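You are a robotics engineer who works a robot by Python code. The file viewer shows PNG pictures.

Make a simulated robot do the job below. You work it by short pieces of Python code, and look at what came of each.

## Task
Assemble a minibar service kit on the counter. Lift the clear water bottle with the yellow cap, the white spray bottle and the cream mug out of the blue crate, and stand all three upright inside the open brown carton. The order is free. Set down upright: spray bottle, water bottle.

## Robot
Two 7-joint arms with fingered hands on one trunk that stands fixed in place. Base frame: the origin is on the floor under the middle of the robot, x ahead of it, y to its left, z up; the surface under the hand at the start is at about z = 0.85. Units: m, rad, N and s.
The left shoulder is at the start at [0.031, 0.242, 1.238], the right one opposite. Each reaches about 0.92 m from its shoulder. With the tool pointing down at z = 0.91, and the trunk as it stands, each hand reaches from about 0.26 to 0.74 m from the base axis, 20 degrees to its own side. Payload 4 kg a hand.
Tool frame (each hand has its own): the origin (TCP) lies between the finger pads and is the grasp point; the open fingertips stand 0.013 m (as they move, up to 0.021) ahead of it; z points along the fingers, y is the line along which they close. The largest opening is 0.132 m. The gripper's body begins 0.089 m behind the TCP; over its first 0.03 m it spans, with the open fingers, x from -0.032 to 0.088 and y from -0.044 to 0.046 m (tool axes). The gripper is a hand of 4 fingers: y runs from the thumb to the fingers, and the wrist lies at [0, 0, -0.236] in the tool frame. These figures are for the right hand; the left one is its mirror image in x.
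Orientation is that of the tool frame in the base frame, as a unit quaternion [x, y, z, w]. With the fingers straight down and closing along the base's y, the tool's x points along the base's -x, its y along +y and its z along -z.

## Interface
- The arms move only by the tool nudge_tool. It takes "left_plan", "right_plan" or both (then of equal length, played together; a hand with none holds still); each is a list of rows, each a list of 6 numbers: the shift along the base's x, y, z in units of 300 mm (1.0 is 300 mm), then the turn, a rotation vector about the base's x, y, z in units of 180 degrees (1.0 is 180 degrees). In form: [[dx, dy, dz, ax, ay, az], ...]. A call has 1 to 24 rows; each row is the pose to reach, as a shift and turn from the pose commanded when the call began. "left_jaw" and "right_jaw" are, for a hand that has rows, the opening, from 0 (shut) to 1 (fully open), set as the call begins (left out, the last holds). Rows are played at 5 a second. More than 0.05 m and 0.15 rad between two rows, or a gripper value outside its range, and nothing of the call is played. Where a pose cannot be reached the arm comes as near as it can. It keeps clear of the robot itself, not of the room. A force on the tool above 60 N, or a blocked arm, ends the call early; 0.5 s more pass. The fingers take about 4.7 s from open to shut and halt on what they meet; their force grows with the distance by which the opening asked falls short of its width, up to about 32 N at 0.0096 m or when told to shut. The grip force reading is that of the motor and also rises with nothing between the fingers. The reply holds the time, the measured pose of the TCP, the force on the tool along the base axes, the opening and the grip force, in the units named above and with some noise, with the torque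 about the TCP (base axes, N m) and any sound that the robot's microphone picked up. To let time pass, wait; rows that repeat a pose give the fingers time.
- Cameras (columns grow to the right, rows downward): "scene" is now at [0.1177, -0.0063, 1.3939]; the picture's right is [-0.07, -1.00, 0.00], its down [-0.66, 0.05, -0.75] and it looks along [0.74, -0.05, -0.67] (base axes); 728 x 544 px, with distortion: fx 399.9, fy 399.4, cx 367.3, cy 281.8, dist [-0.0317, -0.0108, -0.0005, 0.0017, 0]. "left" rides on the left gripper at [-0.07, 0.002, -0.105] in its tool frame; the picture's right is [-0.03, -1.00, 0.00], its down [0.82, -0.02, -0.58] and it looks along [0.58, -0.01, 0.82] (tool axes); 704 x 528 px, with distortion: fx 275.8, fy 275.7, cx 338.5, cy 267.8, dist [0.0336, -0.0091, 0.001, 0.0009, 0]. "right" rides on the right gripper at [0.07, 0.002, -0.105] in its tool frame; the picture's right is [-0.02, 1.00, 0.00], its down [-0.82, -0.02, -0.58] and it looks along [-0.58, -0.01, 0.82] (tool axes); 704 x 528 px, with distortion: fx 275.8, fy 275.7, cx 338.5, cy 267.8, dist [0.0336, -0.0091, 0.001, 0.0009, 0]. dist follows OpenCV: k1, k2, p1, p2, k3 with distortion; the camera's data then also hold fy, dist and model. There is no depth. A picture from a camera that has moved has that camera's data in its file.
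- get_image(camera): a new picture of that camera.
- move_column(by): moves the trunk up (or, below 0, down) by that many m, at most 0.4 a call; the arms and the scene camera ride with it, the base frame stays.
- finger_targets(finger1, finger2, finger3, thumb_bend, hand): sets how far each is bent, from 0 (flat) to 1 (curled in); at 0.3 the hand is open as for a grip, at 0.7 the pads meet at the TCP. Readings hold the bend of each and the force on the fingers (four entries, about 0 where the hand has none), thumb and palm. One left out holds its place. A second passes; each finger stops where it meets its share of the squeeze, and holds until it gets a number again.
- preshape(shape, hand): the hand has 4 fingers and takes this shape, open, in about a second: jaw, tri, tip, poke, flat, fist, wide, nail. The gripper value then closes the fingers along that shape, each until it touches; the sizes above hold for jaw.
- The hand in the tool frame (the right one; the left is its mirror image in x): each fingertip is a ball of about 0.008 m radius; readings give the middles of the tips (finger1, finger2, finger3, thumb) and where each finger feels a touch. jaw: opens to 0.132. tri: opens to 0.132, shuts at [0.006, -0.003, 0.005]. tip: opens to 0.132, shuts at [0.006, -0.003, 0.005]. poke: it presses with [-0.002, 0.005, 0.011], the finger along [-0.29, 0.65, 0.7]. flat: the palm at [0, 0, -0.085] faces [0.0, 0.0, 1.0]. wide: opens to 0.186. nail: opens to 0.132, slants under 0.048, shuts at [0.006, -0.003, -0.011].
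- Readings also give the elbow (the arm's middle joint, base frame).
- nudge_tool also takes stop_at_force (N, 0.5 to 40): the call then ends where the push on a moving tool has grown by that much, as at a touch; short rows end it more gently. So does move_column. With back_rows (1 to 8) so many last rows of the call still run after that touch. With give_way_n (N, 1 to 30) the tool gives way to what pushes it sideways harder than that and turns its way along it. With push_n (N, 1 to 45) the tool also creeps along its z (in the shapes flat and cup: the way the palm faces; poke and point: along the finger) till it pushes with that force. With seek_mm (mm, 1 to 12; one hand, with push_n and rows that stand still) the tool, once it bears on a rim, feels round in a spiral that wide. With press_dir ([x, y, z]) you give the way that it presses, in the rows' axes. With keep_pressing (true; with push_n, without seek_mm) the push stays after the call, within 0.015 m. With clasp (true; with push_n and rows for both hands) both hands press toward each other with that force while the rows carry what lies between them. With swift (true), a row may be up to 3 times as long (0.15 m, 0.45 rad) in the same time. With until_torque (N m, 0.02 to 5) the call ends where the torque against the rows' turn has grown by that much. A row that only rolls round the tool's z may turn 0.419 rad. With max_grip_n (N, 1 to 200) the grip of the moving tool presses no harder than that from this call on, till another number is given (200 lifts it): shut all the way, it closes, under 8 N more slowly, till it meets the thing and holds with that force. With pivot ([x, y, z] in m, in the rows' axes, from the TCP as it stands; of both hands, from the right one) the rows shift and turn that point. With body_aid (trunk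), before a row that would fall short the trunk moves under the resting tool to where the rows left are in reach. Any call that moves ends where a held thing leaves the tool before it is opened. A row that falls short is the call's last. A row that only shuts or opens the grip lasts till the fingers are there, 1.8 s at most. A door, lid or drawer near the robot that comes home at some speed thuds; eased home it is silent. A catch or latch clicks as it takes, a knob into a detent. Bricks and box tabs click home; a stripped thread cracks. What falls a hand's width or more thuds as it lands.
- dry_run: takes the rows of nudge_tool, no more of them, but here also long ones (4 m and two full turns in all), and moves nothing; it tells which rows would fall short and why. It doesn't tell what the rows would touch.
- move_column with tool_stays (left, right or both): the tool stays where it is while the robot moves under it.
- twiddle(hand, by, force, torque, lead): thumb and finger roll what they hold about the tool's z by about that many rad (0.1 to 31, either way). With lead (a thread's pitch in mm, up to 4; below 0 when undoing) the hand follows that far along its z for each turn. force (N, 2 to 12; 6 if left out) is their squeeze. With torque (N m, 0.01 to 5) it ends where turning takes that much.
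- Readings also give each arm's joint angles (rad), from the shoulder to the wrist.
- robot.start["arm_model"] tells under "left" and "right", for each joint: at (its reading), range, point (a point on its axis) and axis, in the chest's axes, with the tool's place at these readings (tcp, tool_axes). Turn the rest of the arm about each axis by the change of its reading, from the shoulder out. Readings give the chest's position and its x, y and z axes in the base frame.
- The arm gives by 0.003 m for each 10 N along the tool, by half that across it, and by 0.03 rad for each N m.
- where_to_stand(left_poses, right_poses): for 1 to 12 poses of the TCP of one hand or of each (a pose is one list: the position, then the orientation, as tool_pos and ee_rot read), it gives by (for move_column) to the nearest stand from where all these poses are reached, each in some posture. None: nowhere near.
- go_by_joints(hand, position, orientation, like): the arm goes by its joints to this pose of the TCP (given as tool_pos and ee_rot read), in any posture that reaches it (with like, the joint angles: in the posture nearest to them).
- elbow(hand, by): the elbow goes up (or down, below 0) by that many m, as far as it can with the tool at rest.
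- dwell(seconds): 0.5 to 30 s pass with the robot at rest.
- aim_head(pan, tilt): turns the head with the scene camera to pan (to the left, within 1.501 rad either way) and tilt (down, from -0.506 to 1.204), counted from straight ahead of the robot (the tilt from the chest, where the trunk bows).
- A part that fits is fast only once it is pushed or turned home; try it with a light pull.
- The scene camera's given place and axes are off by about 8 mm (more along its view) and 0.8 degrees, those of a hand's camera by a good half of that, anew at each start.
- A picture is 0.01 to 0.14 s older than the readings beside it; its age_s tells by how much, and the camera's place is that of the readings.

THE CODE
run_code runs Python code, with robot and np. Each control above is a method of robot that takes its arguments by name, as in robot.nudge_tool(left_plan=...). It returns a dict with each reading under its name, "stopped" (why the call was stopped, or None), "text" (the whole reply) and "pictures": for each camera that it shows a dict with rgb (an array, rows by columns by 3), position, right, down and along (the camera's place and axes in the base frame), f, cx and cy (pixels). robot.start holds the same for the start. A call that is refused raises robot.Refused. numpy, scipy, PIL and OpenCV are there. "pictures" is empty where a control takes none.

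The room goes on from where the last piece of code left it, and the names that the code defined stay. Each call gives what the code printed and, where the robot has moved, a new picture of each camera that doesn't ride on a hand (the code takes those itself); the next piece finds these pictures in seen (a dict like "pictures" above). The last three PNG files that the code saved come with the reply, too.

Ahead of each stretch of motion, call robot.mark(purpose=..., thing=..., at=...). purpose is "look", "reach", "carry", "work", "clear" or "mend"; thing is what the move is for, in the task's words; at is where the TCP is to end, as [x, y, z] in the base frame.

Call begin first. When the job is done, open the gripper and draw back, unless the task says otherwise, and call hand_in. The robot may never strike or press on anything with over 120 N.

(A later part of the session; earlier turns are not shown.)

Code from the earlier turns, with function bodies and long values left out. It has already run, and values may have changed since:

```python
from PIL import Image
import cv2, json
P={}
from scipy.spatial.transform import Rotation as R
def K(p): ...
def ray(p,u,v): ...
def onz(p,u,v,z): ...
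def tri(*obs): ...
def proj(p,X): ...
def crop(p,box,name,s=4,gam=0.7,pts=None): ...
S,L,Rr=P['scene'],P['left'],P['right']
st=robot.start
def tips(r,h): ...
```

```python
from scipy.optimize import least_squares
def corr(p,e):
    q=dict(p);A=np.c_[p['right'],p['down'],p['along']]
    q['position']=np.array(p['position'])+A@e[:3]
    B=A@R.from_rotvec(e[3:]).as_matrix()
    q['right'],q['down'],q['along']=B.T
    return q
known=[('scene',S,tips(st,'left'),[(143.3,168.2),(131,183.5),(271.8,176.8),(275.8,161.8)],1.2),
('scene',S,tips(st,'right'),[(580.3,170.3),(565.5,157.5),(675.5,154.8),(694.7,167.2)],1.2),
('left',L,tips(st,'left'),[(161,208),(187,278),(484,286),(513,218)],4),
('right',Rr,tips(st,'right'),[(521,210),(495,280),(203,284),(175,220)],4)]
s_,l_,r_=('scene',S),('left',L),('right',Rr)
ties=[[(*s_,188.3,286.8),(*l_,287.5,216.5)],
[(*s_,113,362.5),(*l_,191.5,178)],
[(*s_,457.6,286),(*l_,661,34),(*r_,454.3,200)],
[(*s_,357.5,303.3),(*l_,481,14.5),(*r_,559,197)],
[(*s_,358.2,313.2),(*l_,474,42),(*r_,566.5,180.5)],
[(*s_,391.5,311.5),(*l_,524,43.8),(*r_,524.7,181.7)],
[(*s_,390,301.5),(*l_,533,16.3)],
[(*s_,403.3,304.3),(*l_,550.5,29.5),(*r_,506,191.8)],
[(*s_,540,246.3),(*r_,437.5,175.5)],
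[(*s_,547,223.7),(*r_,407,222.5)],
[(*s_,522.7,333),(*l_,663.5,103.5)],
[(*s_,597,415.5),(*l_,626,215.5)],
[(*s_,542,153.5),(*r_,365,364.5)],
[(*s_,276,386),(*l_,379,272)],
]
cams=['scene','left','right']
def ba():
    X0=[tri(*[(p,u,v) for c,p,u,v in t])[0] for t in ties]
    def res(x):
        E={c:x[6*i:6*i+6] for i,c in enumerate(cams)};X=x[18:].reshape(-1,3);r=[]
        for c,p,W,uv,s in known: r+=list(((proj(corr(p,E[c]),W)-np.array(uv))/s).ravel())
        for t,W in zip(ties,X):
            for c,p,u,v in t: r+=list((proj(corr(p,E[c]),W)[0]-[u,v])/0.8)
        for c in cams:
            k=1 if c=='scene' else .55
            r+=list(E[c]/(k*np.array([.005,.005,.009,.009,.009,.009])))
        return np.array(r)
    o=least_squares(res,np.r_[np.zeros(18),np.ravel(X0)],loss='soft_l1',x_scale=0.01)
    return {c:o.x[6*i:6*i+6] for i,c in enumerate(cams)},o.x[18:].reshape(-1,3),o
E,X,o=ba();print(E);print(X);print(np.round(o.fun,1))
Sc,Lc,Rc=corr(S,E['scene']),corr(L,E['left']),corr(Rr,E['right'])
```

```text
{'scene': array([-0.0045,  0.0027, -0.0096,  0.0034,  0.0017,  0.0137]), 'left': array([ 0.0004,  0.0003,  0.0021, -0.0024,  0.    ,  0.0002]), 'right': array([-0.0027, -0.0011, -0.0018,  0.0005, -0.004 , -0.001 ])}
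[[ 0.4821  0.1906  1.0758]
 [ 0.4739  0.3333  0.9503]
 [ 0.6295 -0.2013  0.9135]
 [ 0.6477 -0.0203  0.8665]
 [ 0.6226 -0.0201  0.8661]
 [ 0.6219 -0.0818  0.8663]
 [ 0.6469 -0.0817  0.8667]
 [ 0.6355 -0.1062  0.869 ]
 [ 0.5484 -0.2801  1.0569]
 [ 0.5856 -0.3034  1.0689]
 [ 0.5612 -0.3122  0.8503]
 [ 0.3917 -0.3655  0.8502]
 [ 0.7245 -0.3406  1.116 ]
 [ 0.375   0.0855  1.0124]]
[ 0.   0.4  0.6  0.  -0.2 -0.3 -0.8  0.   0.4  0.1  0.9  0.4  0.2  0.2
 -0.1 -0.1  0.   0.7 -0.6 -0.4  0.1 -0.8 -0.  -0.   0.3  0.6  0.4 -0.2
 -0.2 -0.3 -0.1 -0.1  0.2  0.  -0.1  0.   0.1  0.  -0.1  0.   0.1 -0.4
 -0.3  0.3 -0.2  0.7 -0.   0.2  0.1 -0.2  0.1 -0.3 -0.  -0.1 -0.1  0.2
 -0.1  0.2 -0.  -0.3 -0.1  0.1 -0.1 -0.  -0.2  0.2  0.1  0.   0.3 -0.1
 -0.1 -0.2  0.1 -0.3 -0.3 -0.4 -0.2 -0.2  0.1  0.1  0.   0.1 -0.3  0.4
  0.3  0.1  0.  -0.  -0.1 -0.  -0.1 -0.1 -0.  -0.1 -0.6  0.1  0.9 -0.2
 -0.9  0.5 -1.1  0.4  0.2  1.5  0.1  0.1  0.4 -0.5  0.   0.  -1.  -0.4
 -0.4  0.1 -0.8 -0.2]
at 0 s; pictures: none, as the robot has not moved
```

```python
# mug rim
for p,pts in [(Lc,[(158,168),(163,155),(182,146),(205,154),(221,172),(225,188),(218,204),(202,210),(185,206)]),(Sc,[(81,371),(86,359),(102,345),(122,339),(137,343),(142,356),(135,372),(120,383),(100,387),(86,382)])]:
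    W=np.array([onz(p,u,v,0.950) for u,v in pts])
    o=least_squares(lambda c:np.linalg.norm(W[:,:2]-c[:2],axis=1)-c[2],[.47,.33,.04]);print('mug',o.x,o.fun)
print('handle',onz(Lc,259,172,0.915),onz(Sc,177,376,0.91),tri((Lc,243,177),(Sc,160,364)))
# cap
print('cap',[onz(Lc,u,v,1.075) for u,v in [(270,216),(304.5,216),(288,231.5)]],[onz(Sc,u,v,1.075) for u,v in [(174.5,289),(202,284)]])
print('bottle sides',onz(Lc,270,183,0.99),onz(Lc,327,181,0.99),onz(Lc,308,135,0.865))
# spray
print('slot rear',tri((Sc,105,214.5),(Lc,53,102)))
print('tail near',tri((Sc,124,245),(Lc,128,117)))
print('tail far',tri((Sc,130,233.5),(Lc,114,80)))
z=1.125
for uv in [(57,215.2),(68,215.2),(82,214.8),(105,214.5),(55,222),(105,222),(58,212),(108,211.5)]: print(uv,onz(Sc,*uv,z))
for uv in [(0,100),(53,102),(0,124),(60,124.5),(0,73),(55,74)]: print(uv,onz(Lc,*uv,z))
for z in (0.86,0.93,0.97):
  print(z,[onz(Lc,*uv,z) for uv in [(239,87),(150,50),(180,118),(210,85),(97,70)]])
print(onz(Sc,186,349,0.86),onz(Sc,150,359,0.857))
print('crate',[onz(Sc,*uv,1.012) for uv in [(289,235),(55,248),(275,384),(0,395)]],onz(Lc,0,142,1.012),onz(Lc,65,252,1.012))
```

```text
mug [0.471  0.333  0.0409] [ 0.0001 -0.0006  0.0003  0.0002  0.     -0.0001 -0.0003  0.0002  0.0002]
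mug [0.4752 0.3347 0.042 ] [-0.0004  0.0003  0.0015  0.0007 -0.0015 -0.0019  0.0016  0.0021 -0.0005
 -0.0019]
handle [0.4738 0.255  0.915 ] [0.4743 0.2563 0.91  ] (array([0.4742, 0.2702, 0.9406]), [0.0002, 0.0002])
cap [array([0.4818, 0.2067, 1.075 ]), array([0.4827, 0.1749, 1.075 ]), array([0.4662, 0.1914, 1.075 ])] [array([0.4805, 0.2073, 1.075 ]), array([0.4868, 0.1754, 1.075 ])]
bottle sides [0.4839 0.2234 0.99  ] [0.488  0.1569 0.99  ] [0.5143 0.1891 0.865 ]
slot rear (array([0.5723, 0.3052, 1.1295]), [0.0006, 0.0006])
tail near (array([0.5607, 0.2932, 1.0886]), [0.0001, 0.0001])
tail far (array([0.5821, 0.2912, 1.0922]), [0.0002, 0.0002])
(57, 215.2) [0.5868 0.379  1.125 ]
(68, 215.2) [0.5849 0.363  1.125 ]
(82, 214.8) [0.5837 0.3435 1.125 ]
(105, 214.5) [0.5808 0.3113 1.125 ]
(55, 222) [0.5696 0.373  1.125 ]
(105, 222) [0.5619 0.3036 1.125 ]
(58, 212) [0.5951 0.3818 1.125 ]
(108, 211.5) [0.5881 0.3103 1.125 ]
(0, 100) [0.5721 0.3376 1.125 ]
(53, 102) [0.572  0.3083 1.125 ]
(0, 124) [0.5597 0.3457 1.125 ]
(60, 124.5) [0.5604 0.3108 1.125 ]
(0, 73) [0.585  0.3292 1.125 ]
(55, 74) [0.5853 0.2998 1.125 ]
0.86 [array([0.5696, 0.2806, 0.86  ]), array([0.6048, 0.3854, 0.86  ]), array([0.5298, 0.3716, 0.86  ]), array([0.5706, 0.3191, 0.86  ]), array([0.5818, 0.4618, 0.86  ])]
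0.93 [array([0.5731, 0.2597, 0.93  ]), array([0.6028, 0.3483, 0.93  ]), array([0.5394, 0.3366, 0.93  ]), array([0.5739, 0.2923, 0.93  ]), array([0.5834, 0.4129, 0.93  ])]
0.97 [array([0.5751, 0.2478, 0.97  ]), array([0.6017, 0.3271, 0.97  ]), array([0.5449, 0.3166, 0.97  ]), array([0.5758, 0.277 , 0.97  ]), array([0.5843, 0.3849, 0.97  ])]
[0.5678 0.2821 0.86  ] [0.5529 0.3407 0.857 ]
crate [array([0.6744, 0.0902, 1.012 ]), array([0.6758, 0.485 , 1.012 ]), array([0.3782, 0.0864, 1.012 ]), array([0.3845, 0.407 , 1.012 ])] [0.5238 0.4775 1.012 ] [0.3961 0.4834 1.012 ]
at 0 s; pictures: none, as the robot has not moved
```

```python
def onx(p,u,v,x):
    o,d=ray(p,u,v); return o+d*(x-o[0])/d[0]
print('head face',np.array([onx(Sc,*uv,0.5595)[1:] for uv in [(50,221),(55,234),(75,238.5),(105,239.5),(123,245),(106,221)]]))
print('profile',np.array([onx(Sc,*uv,0.572)[1:] for uv in [(41,222),(77,261),(88,247),(117,247),(98,261),(118,254),(102,275),(124,263),(99,307),(166,296),(186,349)]]))
AM=robot.start['arm_model']
def fk(h,q,chest=None):
    m=AM[h];pts=np.array(m['point']+[m['tcp']]);ax=np.array(m['axis']);T=np.array(m['tool_axes'])
    for i in range(7):
        Rm=R.from_rotvec(ax[i]/np.linalg.norm(ax[i])*(q[i]-m['at'][i])).as_matrix()
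        pts[i+1:]=(pts[i+1:]-pts[i])@Rm.T+pts[i];ax[i+1:]=ax[i+1:]@Rm.T;T=T@Rm.T
    c=chest or st
    C=np.array(c['chest axes']);cp=np.array(c['chest position'])
    return pts@C+cp,R.from_matrix((T@C).T)
def ik(h,pos,rot,q0,chest=None,w=0.002):
    rg=np.array(AM[h]['range']);q0=np.clip(q0,rg[:,0]+.031,rg[:,1]-.031)
    def f(q):
        p,Rt=fk(h,q,chest);return np.r_[p[-1]-pos,0.3*(Rt*rot.inv()).as_rotvec(),w*(q-q0)]
    o=least_squares(f,q0,bounds=(rg[:,0]+.03,rg[:,1]-.03))
    return o.x,np.linalg.norm(o.fun[:6])
DOWN=R.from_quat([0,1,0,0])
def ori(yaw,tilt=0,az=0):
    a=np.radians(az)
    return R.from_rotvec(np.radians(tilt)*np.array([np.sin(a),-np.cos(a),0]))*R.from_euler('z',yaw,degrees=True)*DOWN
print(ori(0,45,90).as_matrix())
print(fk('left',st['left_joint angles'])[0][-1],fk('right',st['right_joint angles'])[0][-1])
def pose(p,r): return [float(x) for x in list(p)+list(r.as_quat())]
for nm,h,p,r in [('R water','right',[.482,.191,1.065],ori(0)),('R water90','right',[.482,.191,1.065],ori(90)),('R water t20','right',[.482,.191,1.065],ori(90,20,90)),
 ('R mug','right',[.473,.334,.92],ori(90)),('R mug20','right',[.473,.334,.92],ori(90,20,90)),('R mug30','right',[.473,.334,.92],ori(90,30,90)),('R mug45','right',[.473,.334,.92],ori(90,45,90)),
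 ('R spray30','right',[.572,.335,1.11],ori(90,30,90)),('R spray45','right',[.572,.335,1.11],ori(90,45,90)),('R spray60','right',[.572,.335,1.11],ori(90,60,90)),('R spray75','right',[.572,.335,1.11],ori(90,75,90)),
 ('L carton','left',[.5,-.39,.92],ori(-90)),('L carton45','left',[.5,-.39,1.11],ori(-90,45,-75)),('L carton60','left',[.5,-.39,1.11],ori(-90,60,-75))]:
    print(nm,robot.where_to_stand(**{h+'_poses':[pose(p,r)]})['text'])
```

```text
head face [[0.3704 1.1329]
 [0.374  1.1131]
 [0.3515 1.1043]
 [0.3134 1.0999]
 [0.2937 1.0895]
 [0.3    1.1278]]
profile [[0.3932 1.125 ]
 [0.3767 1.0584]
 [0.3504 1.081 ]
 [0.3113 1.0782]
 [0.3476 1.0562]
 [0.3148 1.0663]
 [0.3532 1.0305]
 [0.313  1.05  ]
 [0.3861 0.9673]
 [0.276  0.9821]
 [0.2847 0.8551]]
[[-1.     -0.      0.    ]
 [ 0.      0.7071  0.7071]
 [-0.      0.7071 -0.7071]]
[0.5229 0.1446 1.2092] [ 0.5427 -0.3592  1.1912]
R water by: 0.2
R water90 by: 0.2
R water t20 by: 0.2
R mug by: None
R mug20 by: None
R mug30 by: -0.4
R mug45 by: -0.2
R spray30 by: None
R spray45 by: None
R spray60 by: None
R spray75 by: -0.3
L carton by: None
L carton45 by: None
L carton60 by: 0.0
at 0 s; pictures: scene
```

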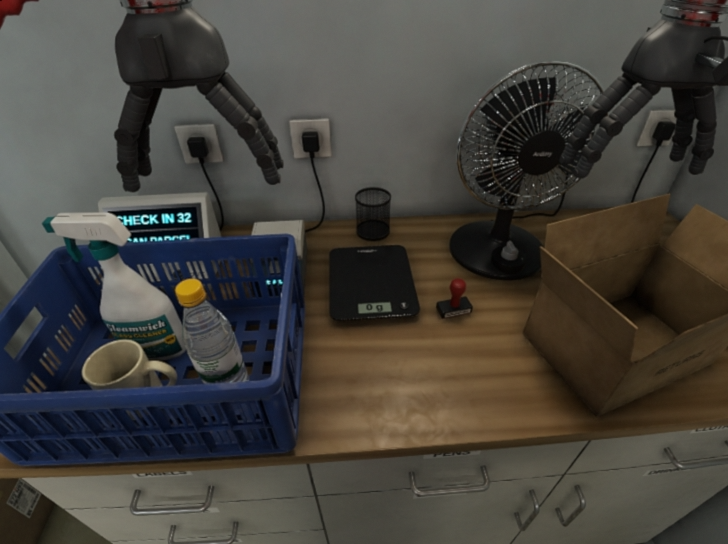

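```python
C0=np.array([0.395,-0.366]);ang=np.radians(17.2)
cv_=np.array([np.cos(ang),np.sin(ang)]);cu_=np.array([np.sin(ang),-np.cos(ang)])
def cart(u,v,z): return np.r_[C0+u*cu_+v*cv_,z]
def tocart(X): return np.array([(X[:2]-C0)@cu_,(X[:2]-C0)@cv_,X[2]])
for nm,uv in dict(FL=(387,168),FR=(188,234),NR=(69,68)).items(): print(nm,tocart(onz(Rc,*uv,0.985)))
for nm,uv in dict(FL=(374,145),FR=(222,196),NR=(149,69.5),L=(343,0),N=(288,0)).items(): print(nm,tocart(onz(Rc,*uv,0.854)))
print(tocart(onz(Sc,631,362,0.985)),tocart(onz(Sc,637,328,1.057)),tocart(X[8]),tocart(X[9]),tocart(X[10]),tocart(X[11]))
print(tocart(tri((Sc,659.5,243.5),(Rc,188,234))[0]),tocart(onz(Sc,669,193,1.069)),tocart(onz(Sc,696,204,1.05)),tocart(onz(Rc,0,146,1.05)),tocart(onz(Rc,111,258,1.05)))
def W(h,*pr): return robot.where_to_stand(**{h+'_poses':[pose(p,r) for p,r in pr]})['text']
for t in (60,70,80):
    print(t,'pick',W('left',([.572,.335,1.11],ori(-90,t,-90)),([.572,.335,1.3],ori(-90,t,-90))),
     'place',[W('left',(cart(.075,v,1.11),ori(-73,t,-73)),(cart(.075,v,1.35),ori(-73,t,-73))) for v in (.045,.127)])
for yaw in (0,90,180,-90):
    print(yaw,'L',W('left',([.473,.334,.92],ori(yaw)),([.47,-.09,.92],ori(yaw)),([.572,.335,1.11],ori(yaw)),([.572,.335,1.36],ori(yaw)),([.48,-.09,1.3],ori(yaw))),
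    'R',W('right',([.482,.191,1.065],ori(yaw)),([.482,.191,1.27],ori(yaw)),([.47,-.09,.92],ori(yaw)),(cart(.19,.086,.92),ori(yaw)),(cart(.07,.1,1.36),ori(yaw))))
```

```text
FL [-0.0029  0.1748  0.985 ]
FR [0.2527 0.1741 0.985 ]
NR [ 0.2484 -0.001   0.985 ]
FL [-0.001   0.1774  0.854 ]
FR [0.2556 0.173  0.854 ]
NR [ 0.2505 -0.0012  0.854 ]
L [-0.0053  0.0172  0.854 ]
N [ 0.0544 -0.0031  0.854 ]
[-0.0099 -0.0023  0.985 ] [-0.0377  0.0023  1.057 ] [-0.0367  0.1719  1.0569] [-0.0034  0.2006  1.0689] [-0.0023  0.1747  0.8503] [-0.0014 -0.003   0.8502]
[0.2579 0.1743 0.9795] [0.2542 0.1978 1.069 ] [0.3052 0.174  1.05  ] [0.297  0.0374 1.05  ] [0.2964 0.1526 1.05  ]
60 pick by: 0.0 place ['by: None', 'by: None']
70 pick by: 0.0 place ['by: 0.1', 'by: 0.1']
80 pick by: 0.0 place ['by: 0.1', 'by: 0.1']
0 L by: 0.1 R by: None
90 L by: 0.1 R by: None
180 L by: 0.1 R by: None
-90 L by: 0.1 R by: None
at 0 s; pictures: scene
```

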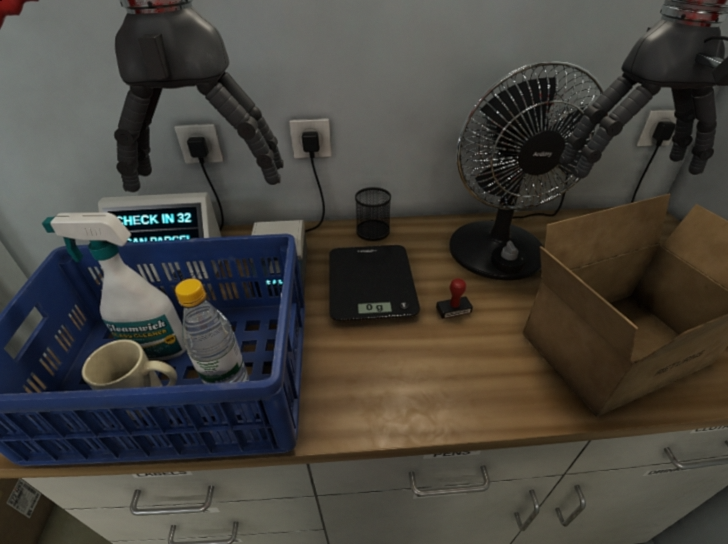

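```python
for t in (0,10,15,20,25,30):
    print(t,[W('right',([.482,.191,z],ori(90,t,70))) for z in (1.065,1.15,1.25)],W('right',*[([.482,.191,z],ori(90,t,70)) for z in (1.065,1.15,1.25)]))
print(W('right',([.47,-.09,.92],ori(0)),(cart(.19,.086,.92),ori(0)),(cart(.07,.1,1.36),ori(0)),([.47,-.09,1.36],ori(0))))
def chest_at(dz):
    return {'chest axes':st['chest axes'],'chest position':np.array(st['chest position'])+[0,0,dz]}
qR=np.array(st['right_joint angles']);qL=np.array(st['left_joint angles'])
for dz in (.1,.15,.2,.25):
    for t in (10,15,20,25):
        print(dz,t,[round(ik('right',np.array([.482,.191,z]),ori(70,t,70),qR,chest_at(dz))[1],4) for z in (1.065,1.15,1.25)],ik('right',np.array([.482,.191,1.065]),ori(70,t,70),qR,chest_at(dz))[0])
```

```text
0 ['by: 0.2', 'by: None', 'by: None'] by: None
10 ['by: 0.1', 'by: 0.2', 'by: None'] by: None
15 ['by: 0.1', 'by: 0.2', 'by: None'] by: None
20 ['by: 0.1', 'by: 0.2', 'by: None'] by: None
25 ['by: 0.0', 'by: 0.0', 'by: None'] by: None
30 ['by: 0.0', 'by: 0.0', 'by: 0.2'] by: 0.0
by: 0.1
0.1 10 [np.float64(0.0), np.float64(0.0), np.float64(0.0)] [ 1.4519 -0.1471 -1.4826  1.2288 -1.7822  1.449   1.7139]
0.1 15 [np.float64(0.0), np.float64(0.0), np.float64(0.0)] [ 1.429  -0.0848 -1.4727  1.3263 -1.821   1.3775  1.7475]
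0.1 20 [np.float64(0.0), np.float64(0.0), np.float64(0.0)] [ 1.4026 -0.0269 -1.4638  1.413  -1.8654  1.3048  1.7757]
0.1 25 [np.float64(0.0), np.float64(0.0), np.float64(0.0)] [ 1.3726  0.0272 -1.4553  1.4899 -1.9151  1.2311  1.7995]
0.15 10 [np.float64(0.0), np.float64(0.0), np.float64(0.0)] [ 1.3776 -0.1522 -1.5314  1.1956 -1.8352  1.3819  1.6962]
0.15 15 [np.float64(0.0), np.float64(0.0), np.float64(0.0)] [ 1.3558 -0.0887 -1.5219  1.2927 -1.8765  1.31    1.7298]
0.15 20 [np.float64(0.0), np.float64(0.0), np.float64(0.0)] [ 1.3302 -0.03   -1.5132  1.3777 -1.9231  1.2365  1.7576]
0.15 25 [np.float64(0.0), np.float64(0.0), np.float64(0.0)] [ 1.3007  0.0245 -1.5047  1.4519 -1.9745  1.1618  1.7805]
0.2 10 [np.float64(0.0), np.float64(0.0), np.float64(0.0)] [ 1.3039 -0.1661 -1.5772  1.1356 -1.8824  1.3108  1.6673]
0.2 15 [np.float64(0.0), np.float64(0.0), np.float64(0.0)] [ 1.2836 -0.1008 -1.5681  1.2339 -1.9252  1.2381  1.7019]
0.2 20 [np.float64(0.0), np.float64(0.0), np.float64(0.0)] [ 1.2591 -0.041  -1.5594  1.3184 -1.9731  1.1636  1.73  ]
0.2 25 [np.float64(0.0), np.float64(0.0), np.float64(0.0)] [ 1.2306  0.0143 -1.5506  1.3907 -2.0252  1.0873  1.7524]
0.25 10 [np.float64(0.0), np.float64(0.0), np.float64(0.0)] [ 1.2298 -0.1912 -1.6191  1.045  -1.9207  1.2346  1.6245]
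0.25 15 [np.float64(0.0), np.float64(0.0), np.float64(0.0)] [ 1.2116 -0.123  -1.6102  1.1472 -1.964   1.161   1.6616]
0.25 20 [np.float64(0.0), np.float64(0.0), np.float64(0.0)] [ 1.1888 -0.0614 -1.6014  1.2328 -2.0121  1.0851  1.6908]
0.25 25 [np.float64(0.0), np.float64(0.0), np.float64(0.0)] [ 1.1615 -0.0053 -1.5921  1.3042 -2.0637  1.0069  1.7134]
at 0 s; pictures: scene
```

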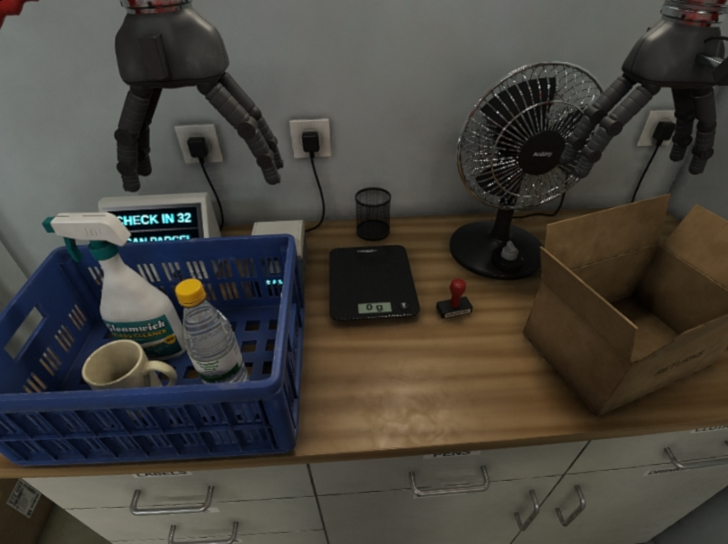

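```python
for dz in (0,.1,.15):
  for t in (40,45,50,55,60):
    o=[ik('right',np.array([.572,.335,z]),ori(90,t,90),qR,chest_at(dz)) for z in (1.11,1.29)]
    print('spray',dz,t,[round(float(a[1]),4) for a in o],o[0][0],o[1][0])
for dz in (-.1,0,.1):
  for t in (25,30,35,40):
    o=ik('right',np.array([.473,.334,.925]),ori(70,t,70),qR,chest_at(dz));print('mug',dz,t,round(o[1],4),o[0])
for dz in (0,.1):
  for t in (50,60,70):
    o=[ik('left',cart(.075,.127,z),ori(-73,t,-73),qL,chest_at(dz)) for z in (1.11,1.35)]
    print('L spray',dz,t,[round(float(a[1]),4) for a in o],o[0][0],o[1][0])
```

```text
spray 0 40 [0.0193, 0.0432] [ 1.6986 -0.3714 -1.564   0.6005 -1.0812  1.0219  0.873 ] [ 2.0073 -0.3714 -1.5654  0.5147 -0.8509  1.1708  0.9138]
spray 0 45 [0.0093, 0.0318] [ 1.6728 -0.3714 -1.5533  0.5719 -1.0232  0.9827  0.8024] [ 1.9859 -0.3714 -1.5621  0.4948 -0.8016  1.1308  0.8692]
spray 0 50 [0.0008, 0.0211] [ 1.5959 -0.3714 -1.3921  0.5521 -1.1423  0.9854  0.7554] [ 1.9616 -0.3714 -1.5554  0.4752 -0.751   1.0924  0.8185]
spray 0 55 [0.0001, 0.0111] [ 1.4453 -0.3483 -1.0783  0.6482 -1.4743  1.0181  0.7766] [ 1.9322 -0.3714 -1.5371  0.4564 -0.7082  1.0572  0.7629]
spray 0 60 [0.0001, 0.0021] [ 1.3841 -0.3102 -1.0475  0.7219 -1.4668  0.9637  0.7507] [ 1.8705 -0.3714 -1.3993  0.4451 -0.8034  1.0403  0.7283]
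spray 0.1 40 [0.0195, 0.0261] [ 1.5137 -0.3714 -1.5653  0.6009 -1.2058  0.9282  0.8213] [ 1.8418 -0.3714 -1.5645  0.574  -0.9749  1.091   0.8964]
spray 0.1 45 [0.0107, 0.0154] [ 1.4892 -0.3714 -1.5575  0.5675 -1.127   0.8876  0.7308] [ 1.8179 -0.3714 -1.558   0.5495 -0.9215  1.0513  0.8383]
spray 0.1 50 [0.0033, 0.0055] [ 1.452  -0.3714 -1.5162  0.5335 -1.0767  0.8611  0.6334] [ 1.785  -0.3714 -1.5292  0.5249 -0.8877  1.0187  0.7764]
spray 0.1 55 [0.0002, 0.0002] [ 1.303  -0.371  -1.1314  0.5579 -1.449   0.9245  0.6062] [ 1.6161 -0.3714 -1.0902  0.5728 -1.3575  1.0797  0.8109]
spray 0.1 60 [0.0001, 0.0001] [ 1.2394 -0.3429 -1.062   0.6101 -1.4565  0.8936  0.5517] [ 1.5282 -0.3308 -1.0046  0.6819 -1.4332  1.0367  0.8192]
spray 0.15 40 [0.0233, 0.0211] [ 1.4215 -0.3714 -1.5666  0.5872 -1.259   0.8772  0.7836] [ 1.7531 -0.3714 -1.5641  0.5931 -1.0413  1.0483  0.8833]
spray 0.15 45 [0.0154, 0.0109] [ 1.3987 -0.3714 -1.5617  0.5519 -1.166   0.8359  0.6822] [ 1.7279 -0.3714 -1.5548  0.5661 -0.9856  1.009   0.8176]
spray 0.15 50 [0.0088, 0.0017] [ 1.3713 -0.3714 -1.5488  0.5154 -1.068   0.8034  0.5669] [ 1.6739 -0.3714 -1.4619  0.5417 -1.0244  0.993   0.7613]
spray 0.15 55 [0.0038, 0.0001] [ 1.3331 -0.3714 -1.5041  0.4794 -0.9966  0.7861  0.4456] [ 1.4985 -0.3551 -1.0615  0.6359 -1.4612  1.0476  0.8007]
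spray 0.15 60 [0.001, 0.0001] [ 1.2583 -0.3714 -1.3213  0.4578 -1.0908  0.8022  0.3507] [ 1.4351 -0.3136 -1.0338  0.7199 -1.458   0.9896  0.7849]
mug -0.1 25 0.0085 [ 1.6067 -0.3714 -1.569   1.0226 -1.6583  1.1257  1.7611]
mug -0.1 30 0.0 [ 1.4876 -0.3491 -1.4369  1.0759 -1.8593  1.155   1.7734]
mug -0.1 35 0.0 [ 1.453  -0.2899 -1.4381  1.1785 -1.9263  1.0808  1.8255]
mug -0.1 40 0.0 [ 1.4153 -0.2382 -1.4385  1.2648 -2.0012  1.0073  1.8722]
mug 0 25 0.0114 [ 1.3662 -0.3714 -1.5707  0.987  -1.8815  1.0669  1.733 ]
mug 0 30 0.0 [ 1.3239 -0.3575 -1.5387  1.0086 -1.9544  1.0217  1.7405]
mug 0 35 0.0 [ 1.2925 -0.2973 -1.5383  1.1046 -2.0264  0.9461  1.7923]
mug 0 40 0.0 [ 1.2562 -0.245  -1.5355  1.1821 -2.1059  0.8708  1.837 ]
mug 0.1 25 0.0216 [ 1.1466 -0.3714 -1.5715  0.8901 -2.0568  0.9603  1.6572]
mug 0.1 30 0.008 [ 1.1285 -0.3714 -1.5721  0.8775 -2.0736  0.8866  1.6506]
mug 0.1 35 0.0001 [ 1.1353 -0.3477 -1.6233  0.9047 -2.0636  0.7812  1.6852]
mug 0.1 40 0.0 [ 1.104  -0.2922 -1.6185  0.9811 -2.1415  0.7     1.7325]
L spray 0 50 [0.0116, 0.0393] [ 1.6535 -0.3714 -1.5682  0.879  -1.5097  0.6964 -1.603 ] [ 2.1192 -0.3714 -1.5681  0.7213 -1.0012  0.8638 -1.7201]
L spray 0 60 [0.0001, 0.0137] [ 1.4716 -0.3368 -1.3835  0.9516 -1.7984  0.6346 -1.5902] [ 2.0744 -0.3714 -1.5627  0.73   -0.9989  0.7202 -1.7521]
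L spray 0 70 [0.0001, 0.0001] [ 1.409  -0.2695 -1.4294  1.0511 -1.892   0.4194 -1.5134] [ 1.7987 -0.3714 -1.1377  0.8366 -1.6158  0.737  -1.64  ]
L spray 0.1 50 [0.014, 0.0216] [ 1.4354 -0.3714 -1.5699  0.8618 -1.6971  0.6225 -1.6265] [ 1.9428 -0.3714 -1.5677  0.8128 -1.1978  0.7899 -1.6609]
L spray 0.1 60 [0.0001, 0.0002] [ 1.3142 -0.3517 -1.4729  0.8734 -1.8084  0.4986 -1.6916] [ 1.7671 -0.3714 -1.3404  0.8443 -1.5232  0.7501 -1.6309]
L spray 0.1 70 [0.0001, 0.0001] [ 1.2524 -0.296  -1.5081  0.9351 -1.8101  0.2818 -1.7158] [ 1.6129 -0.3033 -1.253   1.0162 -1.7779  0.6188 -1.5329]
at 0 s; pictures: none, as the robot has not moved
```

```python
from scipy.interpolate import PchipInterpolator
CMD={h:(np.array(st[h+'_tool_pos']),R.from_quat(st[h+'_ee_rot'])) for h in ('left','right')}
# a waypoint: x,y,z,yaw,tilt,az
def rows_of(h,Wp):
    p0,r0=CMD[h];out=[];prev=np.zeros(3)
    for w in Wp:
        rv=(ori(*w[3:])*r0.inv()).as_rotvec();n=np.linalg.norm(rv)
        if n>1e-6:
            alt=rv*(n-2*np.pi)/n
            if np.linalg.norm(alt-prev)<np.linalg.norm(rv-prev): rv=alt
        prev=rv
        out.append([float(a) for a in np.r_[(np.array(w[:3])-p0)/0.3,rv/np.pi]])
    return out
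def up(p,tilt,az): return np.r_[p,az+180,tilt,az]
def zdir(tilt,az): return ori(0,tilt,az).apply([0,0,1])
Lpark=[.36,.56,1.207,25,0,0]
lead=[[.53,-.30,1.19,70,12,20],[.50,-.18,1.18,140,30,35],[.47,-.02,1.15,200,48,50]]
def dry(Wp,left=True):
    kw=dict(right_plan=rows_of('right',Wp))
    if left: kw['left_plan']=rows_of('left',[Lpark]*len(Wp))
    return robot.dry_run(**kw)['text']
print('water',dry(lead+[up([.445,.11,1.09],60,65),up([.482,.191,1.04],60,65),up([.482,.18,1.22],60,65),up([.52,-.2,1.29],60,40),up(cart(.205,.128,1.29),60,10),up(cart(.205,.128,1.04),60,10)]))
print('spray',dry(lead+[up([.572,.24,1.16],60,90),up([.572,.345,1.09],60,90),up([.565,.33,1.18],60,88),up([.55,.25,1.29],60,80),up([.52,0,1.34],60,30),up([.5,-.3,1.34],60,-30),up(cart(.2,.045,1.34),60,-73),up(cart(.2,.045,1.09),60,-73)]))
for t in (30,35):
  print('mug',dry(lead+[up([.45,.25,1.08],t,75),up([.473,.336,.925],t,75),up([.47,.26,1.1],t,75),up([.5,-.1,1.17],t,40),up(cart(.09,.12,1.17),t,5),up(cart(.09,.12,.925),t,5)]))
pts=[]
side=np.array([-.191,.482-.11,0]);side/=np.linalg.norm(side)
for z,r in [(1.075,.0155),(1.06,.0155),(1.05,.014),(1.04,.02),(1.02,.028),(1.0,.0325),(.98,.0325),(.95,.0325)]:
    pts+=[np.array([.482,.191,z])+s*r*side for s in (-1,1)]+[np.array([.482,.191,z])+r*np.array([-side[1],side[0],0])]
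crop(Sc,(160,265,260,385),'a.png',9,pts=pts)
```

```text
water left hand would fall short: row 1, 2, 3, 4, 5, 6, 7, 8, 9 (row 1: joint 1, 6 at its end (1 is at the shoulder); short by 0.005 m and 0.0 rad; another posture of the arm reaches the last pose; with body_aid the robot looks for a place from which the rows are in reach)
left fingertips at the last pose, as now bent (base frame): [[0.343, 0.635, 1.203], [0.311, 0.619, 1.203], [0.374, 0.485, 1.203], [0.406, 0.501, 1.203]]
right fingertips at the last pose, as now bent (base frame): [[0.604, -0.595, 1.054], [0.587, -0.598, 1.023], [0.561, -0.452, 1.023], [0.579, -0.449, 1.054]]
spray left hand would fall short: row 1, 2, 3, 4, 5, 6, 7, 8, 9, 10, 11 (row 1: joint 1, 6 at its end (1 is at the shoulder); short by 0.005 m and 0.0 rad; another posture of the arm reaches the last pose; with body_aid the robot looks for a place from which the rows are in reach)
left fingertips at the last pose, as now bent (base frame): [[0.343, 0.635, 1.203], [0.311, 0.619, 1.203], [0.374, 0.485, 1.203], [0.406, 0.501, 1.203]]
right fingertips at the last pose, as now bent (base frame): [[0.431, -0.578, 1.104], [0.425, -0.561, 1.073], [0.567, -0.518, 1.073], [0.572, -0.535, 1.104]]
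mug left hand would fall short: row 1, 2, 3, 4, 5, 6, 7, 8, 9 (row 1: joint 1, 6 at its end (1 is at the shoulder); short by 0.005 m and 0.0 rad; another posture of the arm reaches the last pose; with body_aid the robot looks for a place from which the rows are in reach)
right hand would fall short: row 5 (row 5: the arm would meet the robot's body; short by 0.004 m and 0.0 rad; another posture of the arm reaches the last pose; with body_aid the robot looks for a place from which the rows are in reach)
left fingertips at the last pose, as now bent (base frame): [[0.343, 0.635, 1.203], [0.311, 0.619, 1.203], [0.374, 0.485, 1.203], [0.406, 0.501, 1.203]]
right fingertips at the last pose, as now bent (base frame): [[0.561, -0.489, 0.931], [0.53, -0.492, 0.913], [0.517, -0.344, 0.913], [0.548, -0.341, 0.931]]
mug left hand would fall short: row 1, 2, 3, 4, 5, 6, 7, 8, 9 (row 1: joint 1, 6 at its end (1 is at the shoulder); short by 0.005 m and 0.0 rad; another posture of the arm reaches the last pose; with body_aid the robot looks for a place from which the rows are in reach)
left fingertips at the last pose, as now bent (base frame): [[0.343, 0.635, 1.203], [0.311, 0.619, 1.203], [0.374, 0.485, 1.203], [0.406, 0.501, 1.203]]
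right fingertips at the last pose, as now bent (base frame): [[0.561, -0.489, 0.933], [0.531, -0.492, 0.912], [0.518, -0.344, 0.912], [0.548, -0.342, 0.932]]
at 0 s; pictures: scene, a.png
```

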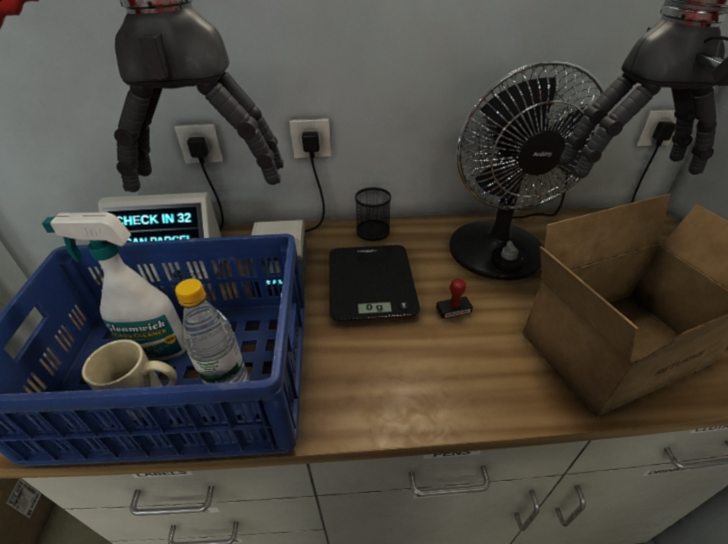

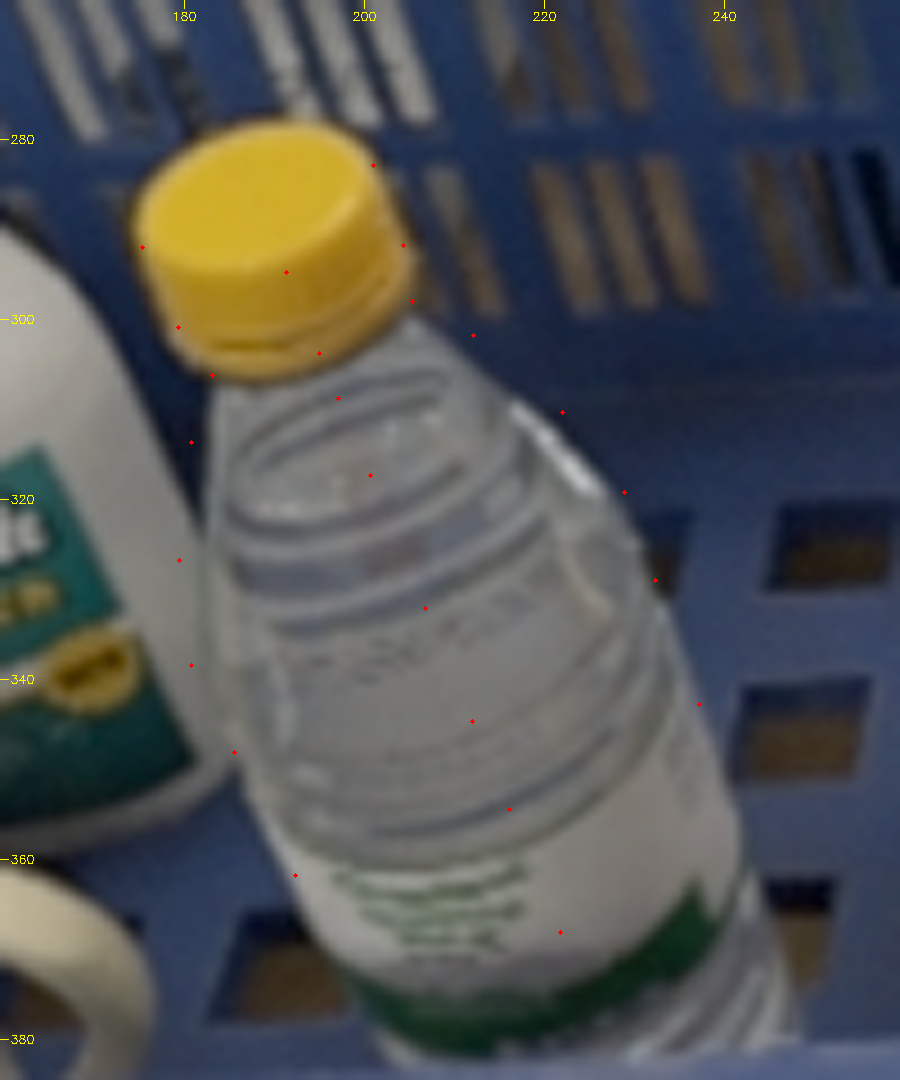

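```python
CUR={'left':np.r_[st['left_tool_pos'],0,0,0],'right':np.r_[st['right_tool_pos'],0,0,20]}
def spline(h,Wp,dp=0.04,da=0.135,n=None,e0=2,e1=3):
    Wp=np.vstack([CUR[h],np.array(Wp,float)])
    def dist(A): return np.array([max(np.linalg.norm(b[:3]-a[:3])/dp,(ori(*b[3:])*ori(*a[3:]).inv()).magnitude()/da,1e-6) for a,b in zip(A[:-1],A[1:])])
    t=np.r_[0,np.cumsum(dist(Wp))];f=PchipInterpolator(t,Wp)
    tt=np.linspace(0,t[-1],300);s=np.r_[0,np.cumsum(dist(f(tt)))]
    def prof(n):
        i=np.arange(n);return np.minimum(1,np.minimum((i+1)/(e0+1),(n-i)/(e1+1)))
    if n is None:
        n=1
        while prof(n).sum()<s[-1]: n+=1
    v=prof(n);return f(np.interp(np.cumsum(v)/v.sum()*s[-1],s,tt))
def show(r,h='right'):
    print('t',r['time_s'],'stopped',r['stopped'])
    for k in ['tool_pos','ee_rot','contact_force','moment','finger_gap','gripper_force','finger forces','fingertips','joint angles','elbow']: print(' ',k,r[h+'_'+k])
    print({k:v for k,v in r.items() if k not in st})
    print(' chest',r['chest position'])
def play(paths,**kw):
    global last
    r=robot.nudge_tool(**{h+'_plan':rows_of(h,p) for h,p in paths.items()},**kw)
    for h,p in paths.items():
        CUR[h]=np.array(p[-1],float)
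        if r['stopped']: CUR[h][:3]=r[h+'_tool_pos']
        CMD[h]=(CUR[h][:3].copy(),ori(*CUR[h][3:]))
        print(h,'err',np.array(r[h+'_tool_pos'])-CMD[h][0],(R.from_quat(r[h+'_ee_rot'])*CMD[h][1].inv()).as_rotvec())
    last=r;return r
def snap(c,name=None,pts=None,s=2):
    p=corr(robot.get_image(camera=c)['pictures'][c],E[c])
    if name: crop(p,(0,0,p['rgb'].shape[1],p['rgb'].shape[0]),name,s,pts=pts)
    return p
WB=np.array([.4822,.1908,1.032])
pre=WB-0.075*zdir(60,65)
pR=spline('right',[[.525,-.27,1.19,70,14,30],[.495,-.14,1.175,140,32,45],[.46,.01,1.135,200,50,58],up(pre,60,65)],dp=.045,da=.22,n=24,e0=1,e1=3)
pL=spline('left',[[.47,.36,1.205,12,0,0],[.40,.56,1.19,25,0,0]],n=14)
pL=np.vstack([pL]+[pL[-1]]*10)
print(pre,max((ori(*b[3:])*ori(*a[3:]).inv()).magnitude() for a,b in zip(pR[:-1],pR[1:])))
d=robot.dry_run(left_plan=rows_of('left',pL),right_plan=rows_of('right',pR))['text'];print(d)
if 'short' not in d:
    robot.mark(purpose='reach',thing='water bottle',at=[float(a) for a in WB])
    r=play({'left':pL,'right':pR},right_jaw=0.6,swift=True);show(r)
    H1=snap('right','a.png',pts=[[.4822,.1908,1.075],[.473,.3335,.95],[.5723,.3052,1.1295]]);S1=snap('scene','b.png',pts=tips(r,'right'))
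```

```text
[0.4548 0.1319 1.0695] 0.19547315444055005
every row is in reach
left fingertips at the last pose, as now bent (base frame): [[0.383, 0.635, 1.186], [0.351, 0.619, 1.186], [0.414, 0.485, 1.186], [0.446, 0.501, 1.186]]
right fingertips at the last pose, as now bent (base frame): [[0.528, 0.112, 1.084], [0.52, 0.096, 1.053], [0.386, 0.159, 1.053], [0.394, 0.175, 1.084]]
left err [-0.0014  0.0008  0.0011] [-0.003  -0.0048 -0.0007]
right err [ 0.     -0.0014  0.002 ] [-0.0066 -0.0009 -0.0047]
t 6.0 stopped None
  tool_pos [0.4548, 0.1305, 1.0715]
  ee_rot [0.732, 0.465, 0.421, -0.265]
  contact_force [0.3, -0.2, 0.3]
  moment [-0.03, -0.04, 0.0]
  finger_gap 0.0791
  gripper_force 0.2
  finger forces [0.0, 0.0, 0.1, 0.1, 0.0, 0.0]
  fingertips [[0.0186, 0.0465, 0.0056], [-0.0183, 0.0471, 0.0053], [-0.018, -0.0463, 0.0056], [0.0176, -0.0477, 0.005]]
  joint angles [1.428, 0.485, -1.518, 2.112, -2.368, 0.747, -0.812]
  elbow [0.3542, -0.3803, 1.1832]
{"left joints allow a turn about the tool's z of": [1.92, -3.84], "right joints allow a turn about the tool's z of": [4.189, -2.967]}
 chest [0.0119, -0.0004, 1.2373]
at 6 s; pictures: scene, a.png, b.png
```

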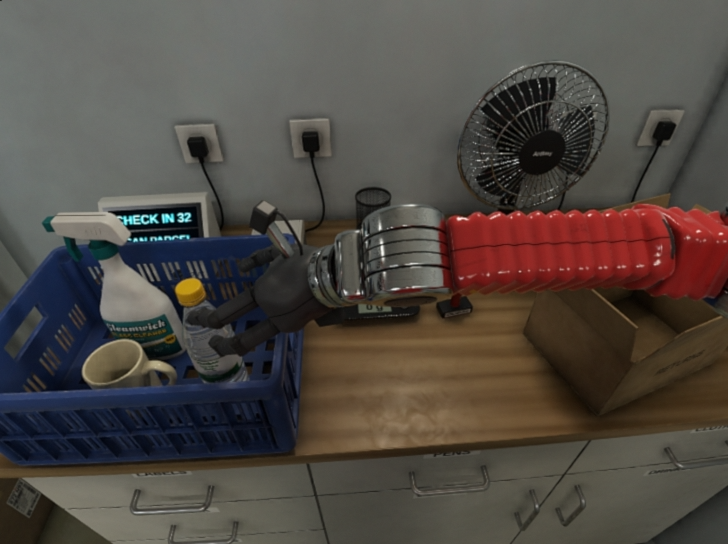

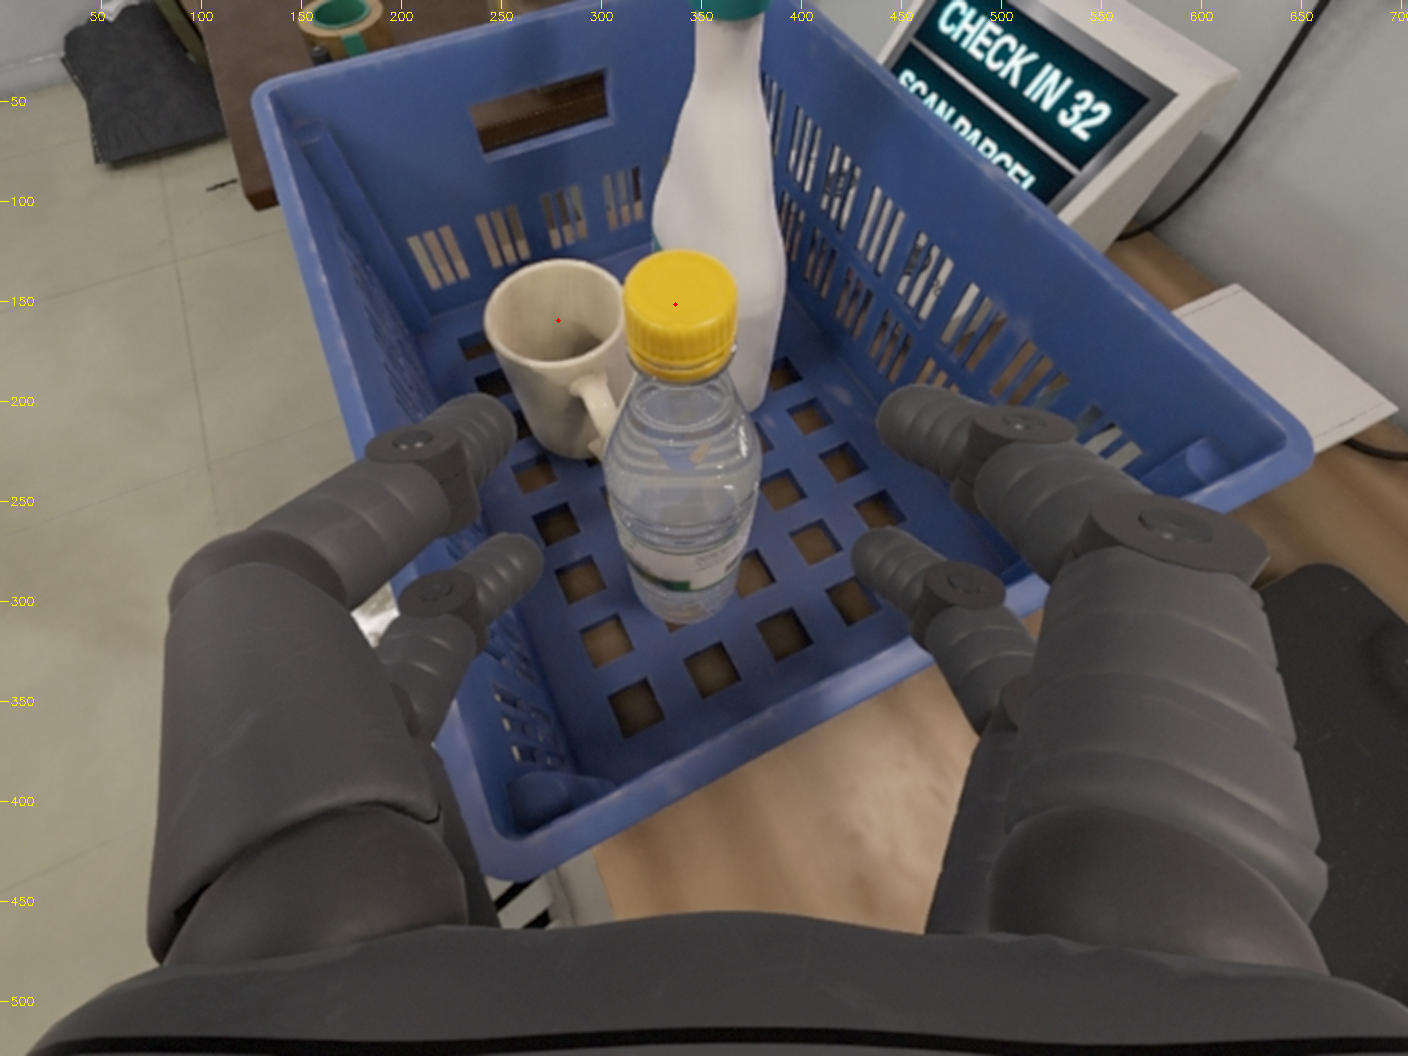

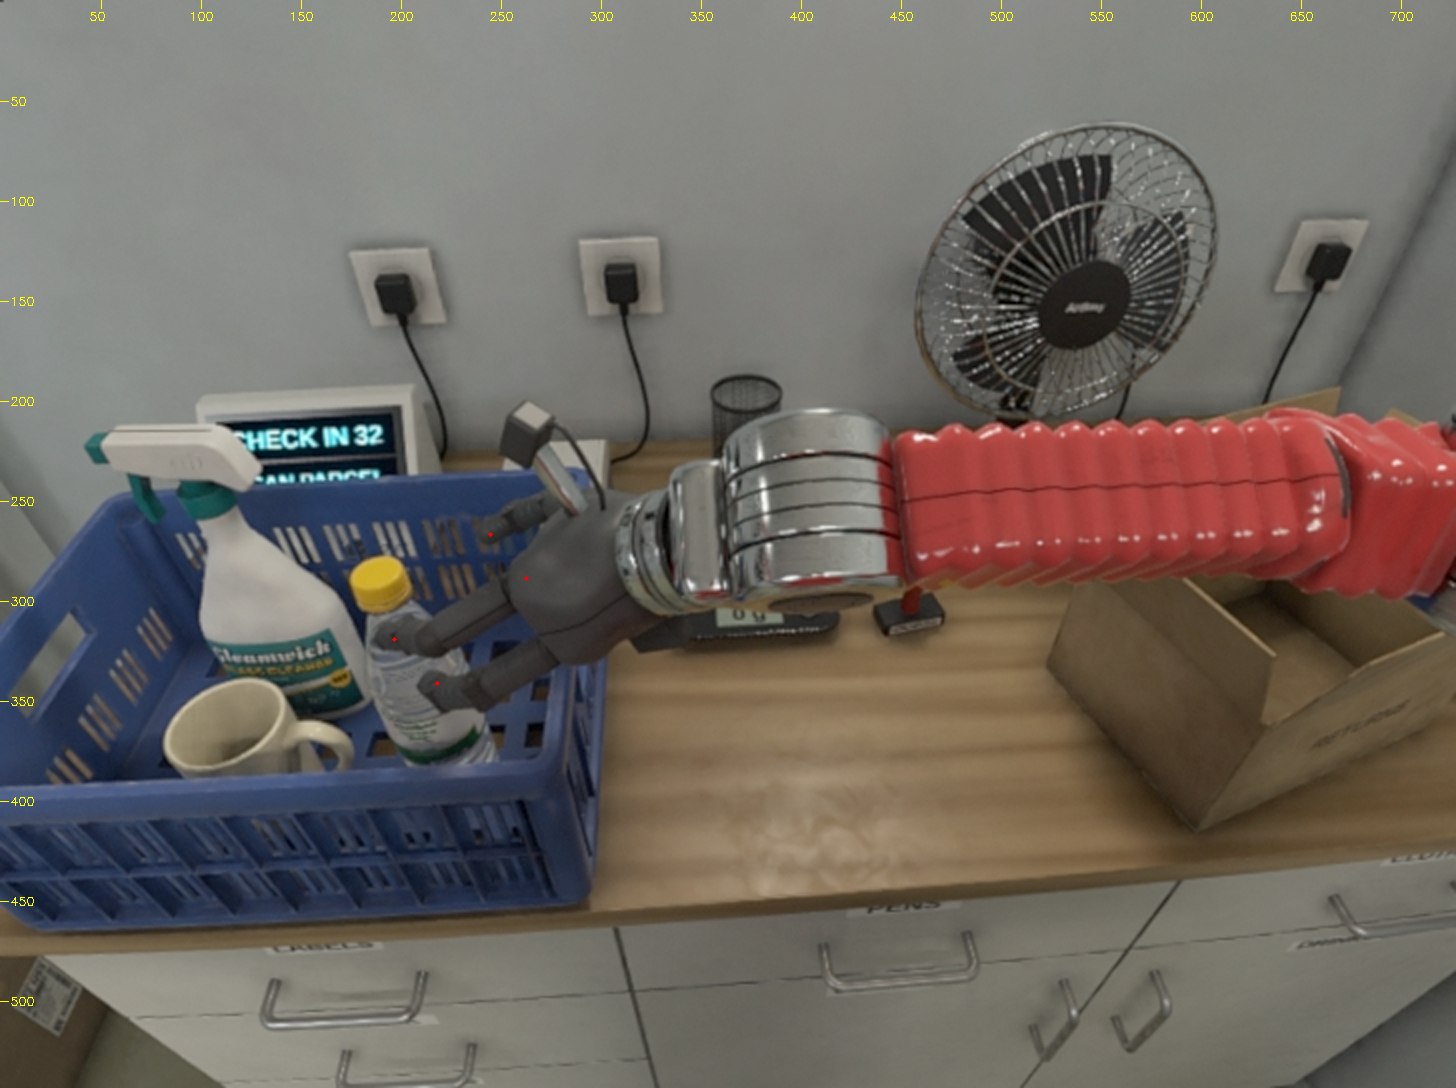

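```python
crop(H1,(230,110,470,320),'a.png',5,pts=tips(last,'right'))
crop(H1,(300,0,420,140),'b.png',6)
h1=('right',H1)
ties[0].append((*h1,339.7,146.5));ties[1].append((*h1,277.5,154.5));ties[13].append((*h1,252,430))
E2,X2,o=ba();print(E2);print(X2);print(np.round(o.fun,1))
print(proj(H1,tips(last,'right')))
```

```text
{'scene': array([-0.0038,  0.0045, -0.01  ,  0.0083, -0.002 ,  0.0154]), 'left': array([-0.0004,  0.0014,  0.001 ,  0.    , -0.0012, -0.0033]), 'right': array([-0.002 ,  0.0001, -0.0017, -0.0026, -0.0001, -0.0034])}
[[ 0.482   0.1921  1.0775]
 [ 0.4731  0.3346  0.9543]
 [ 0.631  -0.1992  0.9141]
 [ 0.6488 -0.018   0.8679]
 [ 0.6238 -0.0179  0.8674]
 [ 0.6232 -0.0796  0.8673]
 [ 0.6482 -0.0794  0.8679]
 [ 0.6369 -0.1039  0.8701]
 [ 0.5499 -0.2787  1.0572]
 [ 0.5872 -0.302   1.0693]
 [ 0.563  -0.3102  0.8503]
 [ 0.3936 -0.3639  0.8495]
 [ 0.7251 -0.3388  1.1178]
 [ 0.3768  0.088   1.0116]]
[ 1.3  1.4  1.9  0.9  0.6  0.3 -0.   0.8  0.9  0.2  1.3  0.6  0.8  0.1
  0.7 -0.3  1.1  0.3  0.2 -0.9  0.3 -1.   0.2 -0.2 -0.4 -0.2 -0.3 -1.
 -0.9 -1.1 -0.9 -1.1 -0.3 -0.1 -0.5  0.7  0.5  0.3 -0.9 -0.4 -0.4  1.7
  3.2  1.1 -0.1 -0.3 -0.1  0.3 -0.3  0.3 -0.2  0.3  0.2 -0.2  0.1 -0.3
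 -0.1  0.   0.   0.2 -0.1  0.3 -0.1 -0.2 -0.   0.  -0.1 -0.1 -0.4  0.3
  0.2  0.   0.2 -0.   0.  -0.3  0.1 -0.5 -0.7 -0.9 -0.3 -0.5 -0.3 -0.4
 -0.2 -0.3 -0.4  0.5  0.3  0.1  0.1 -0.1 -0.1 -0.  -0.3 -0.8 -0.1 -0.4
 -1.8 -0.3 -0.4 -1.9 -0.1  0.7 -0.8  0.9 -1.1  0.9 -0.2  1.7 -0.1  0.5
  0.2  0.  -0.2 -0.7 -0.7  0.  -0.3 -0.5 -0.  -0.7]
[[448.7886 219.8539]
 [435.2187 287.2402]
 [251.203  289.7184]
 [230.4312 227.6112]]
at 6 s; pictures: a.png, b.png
```

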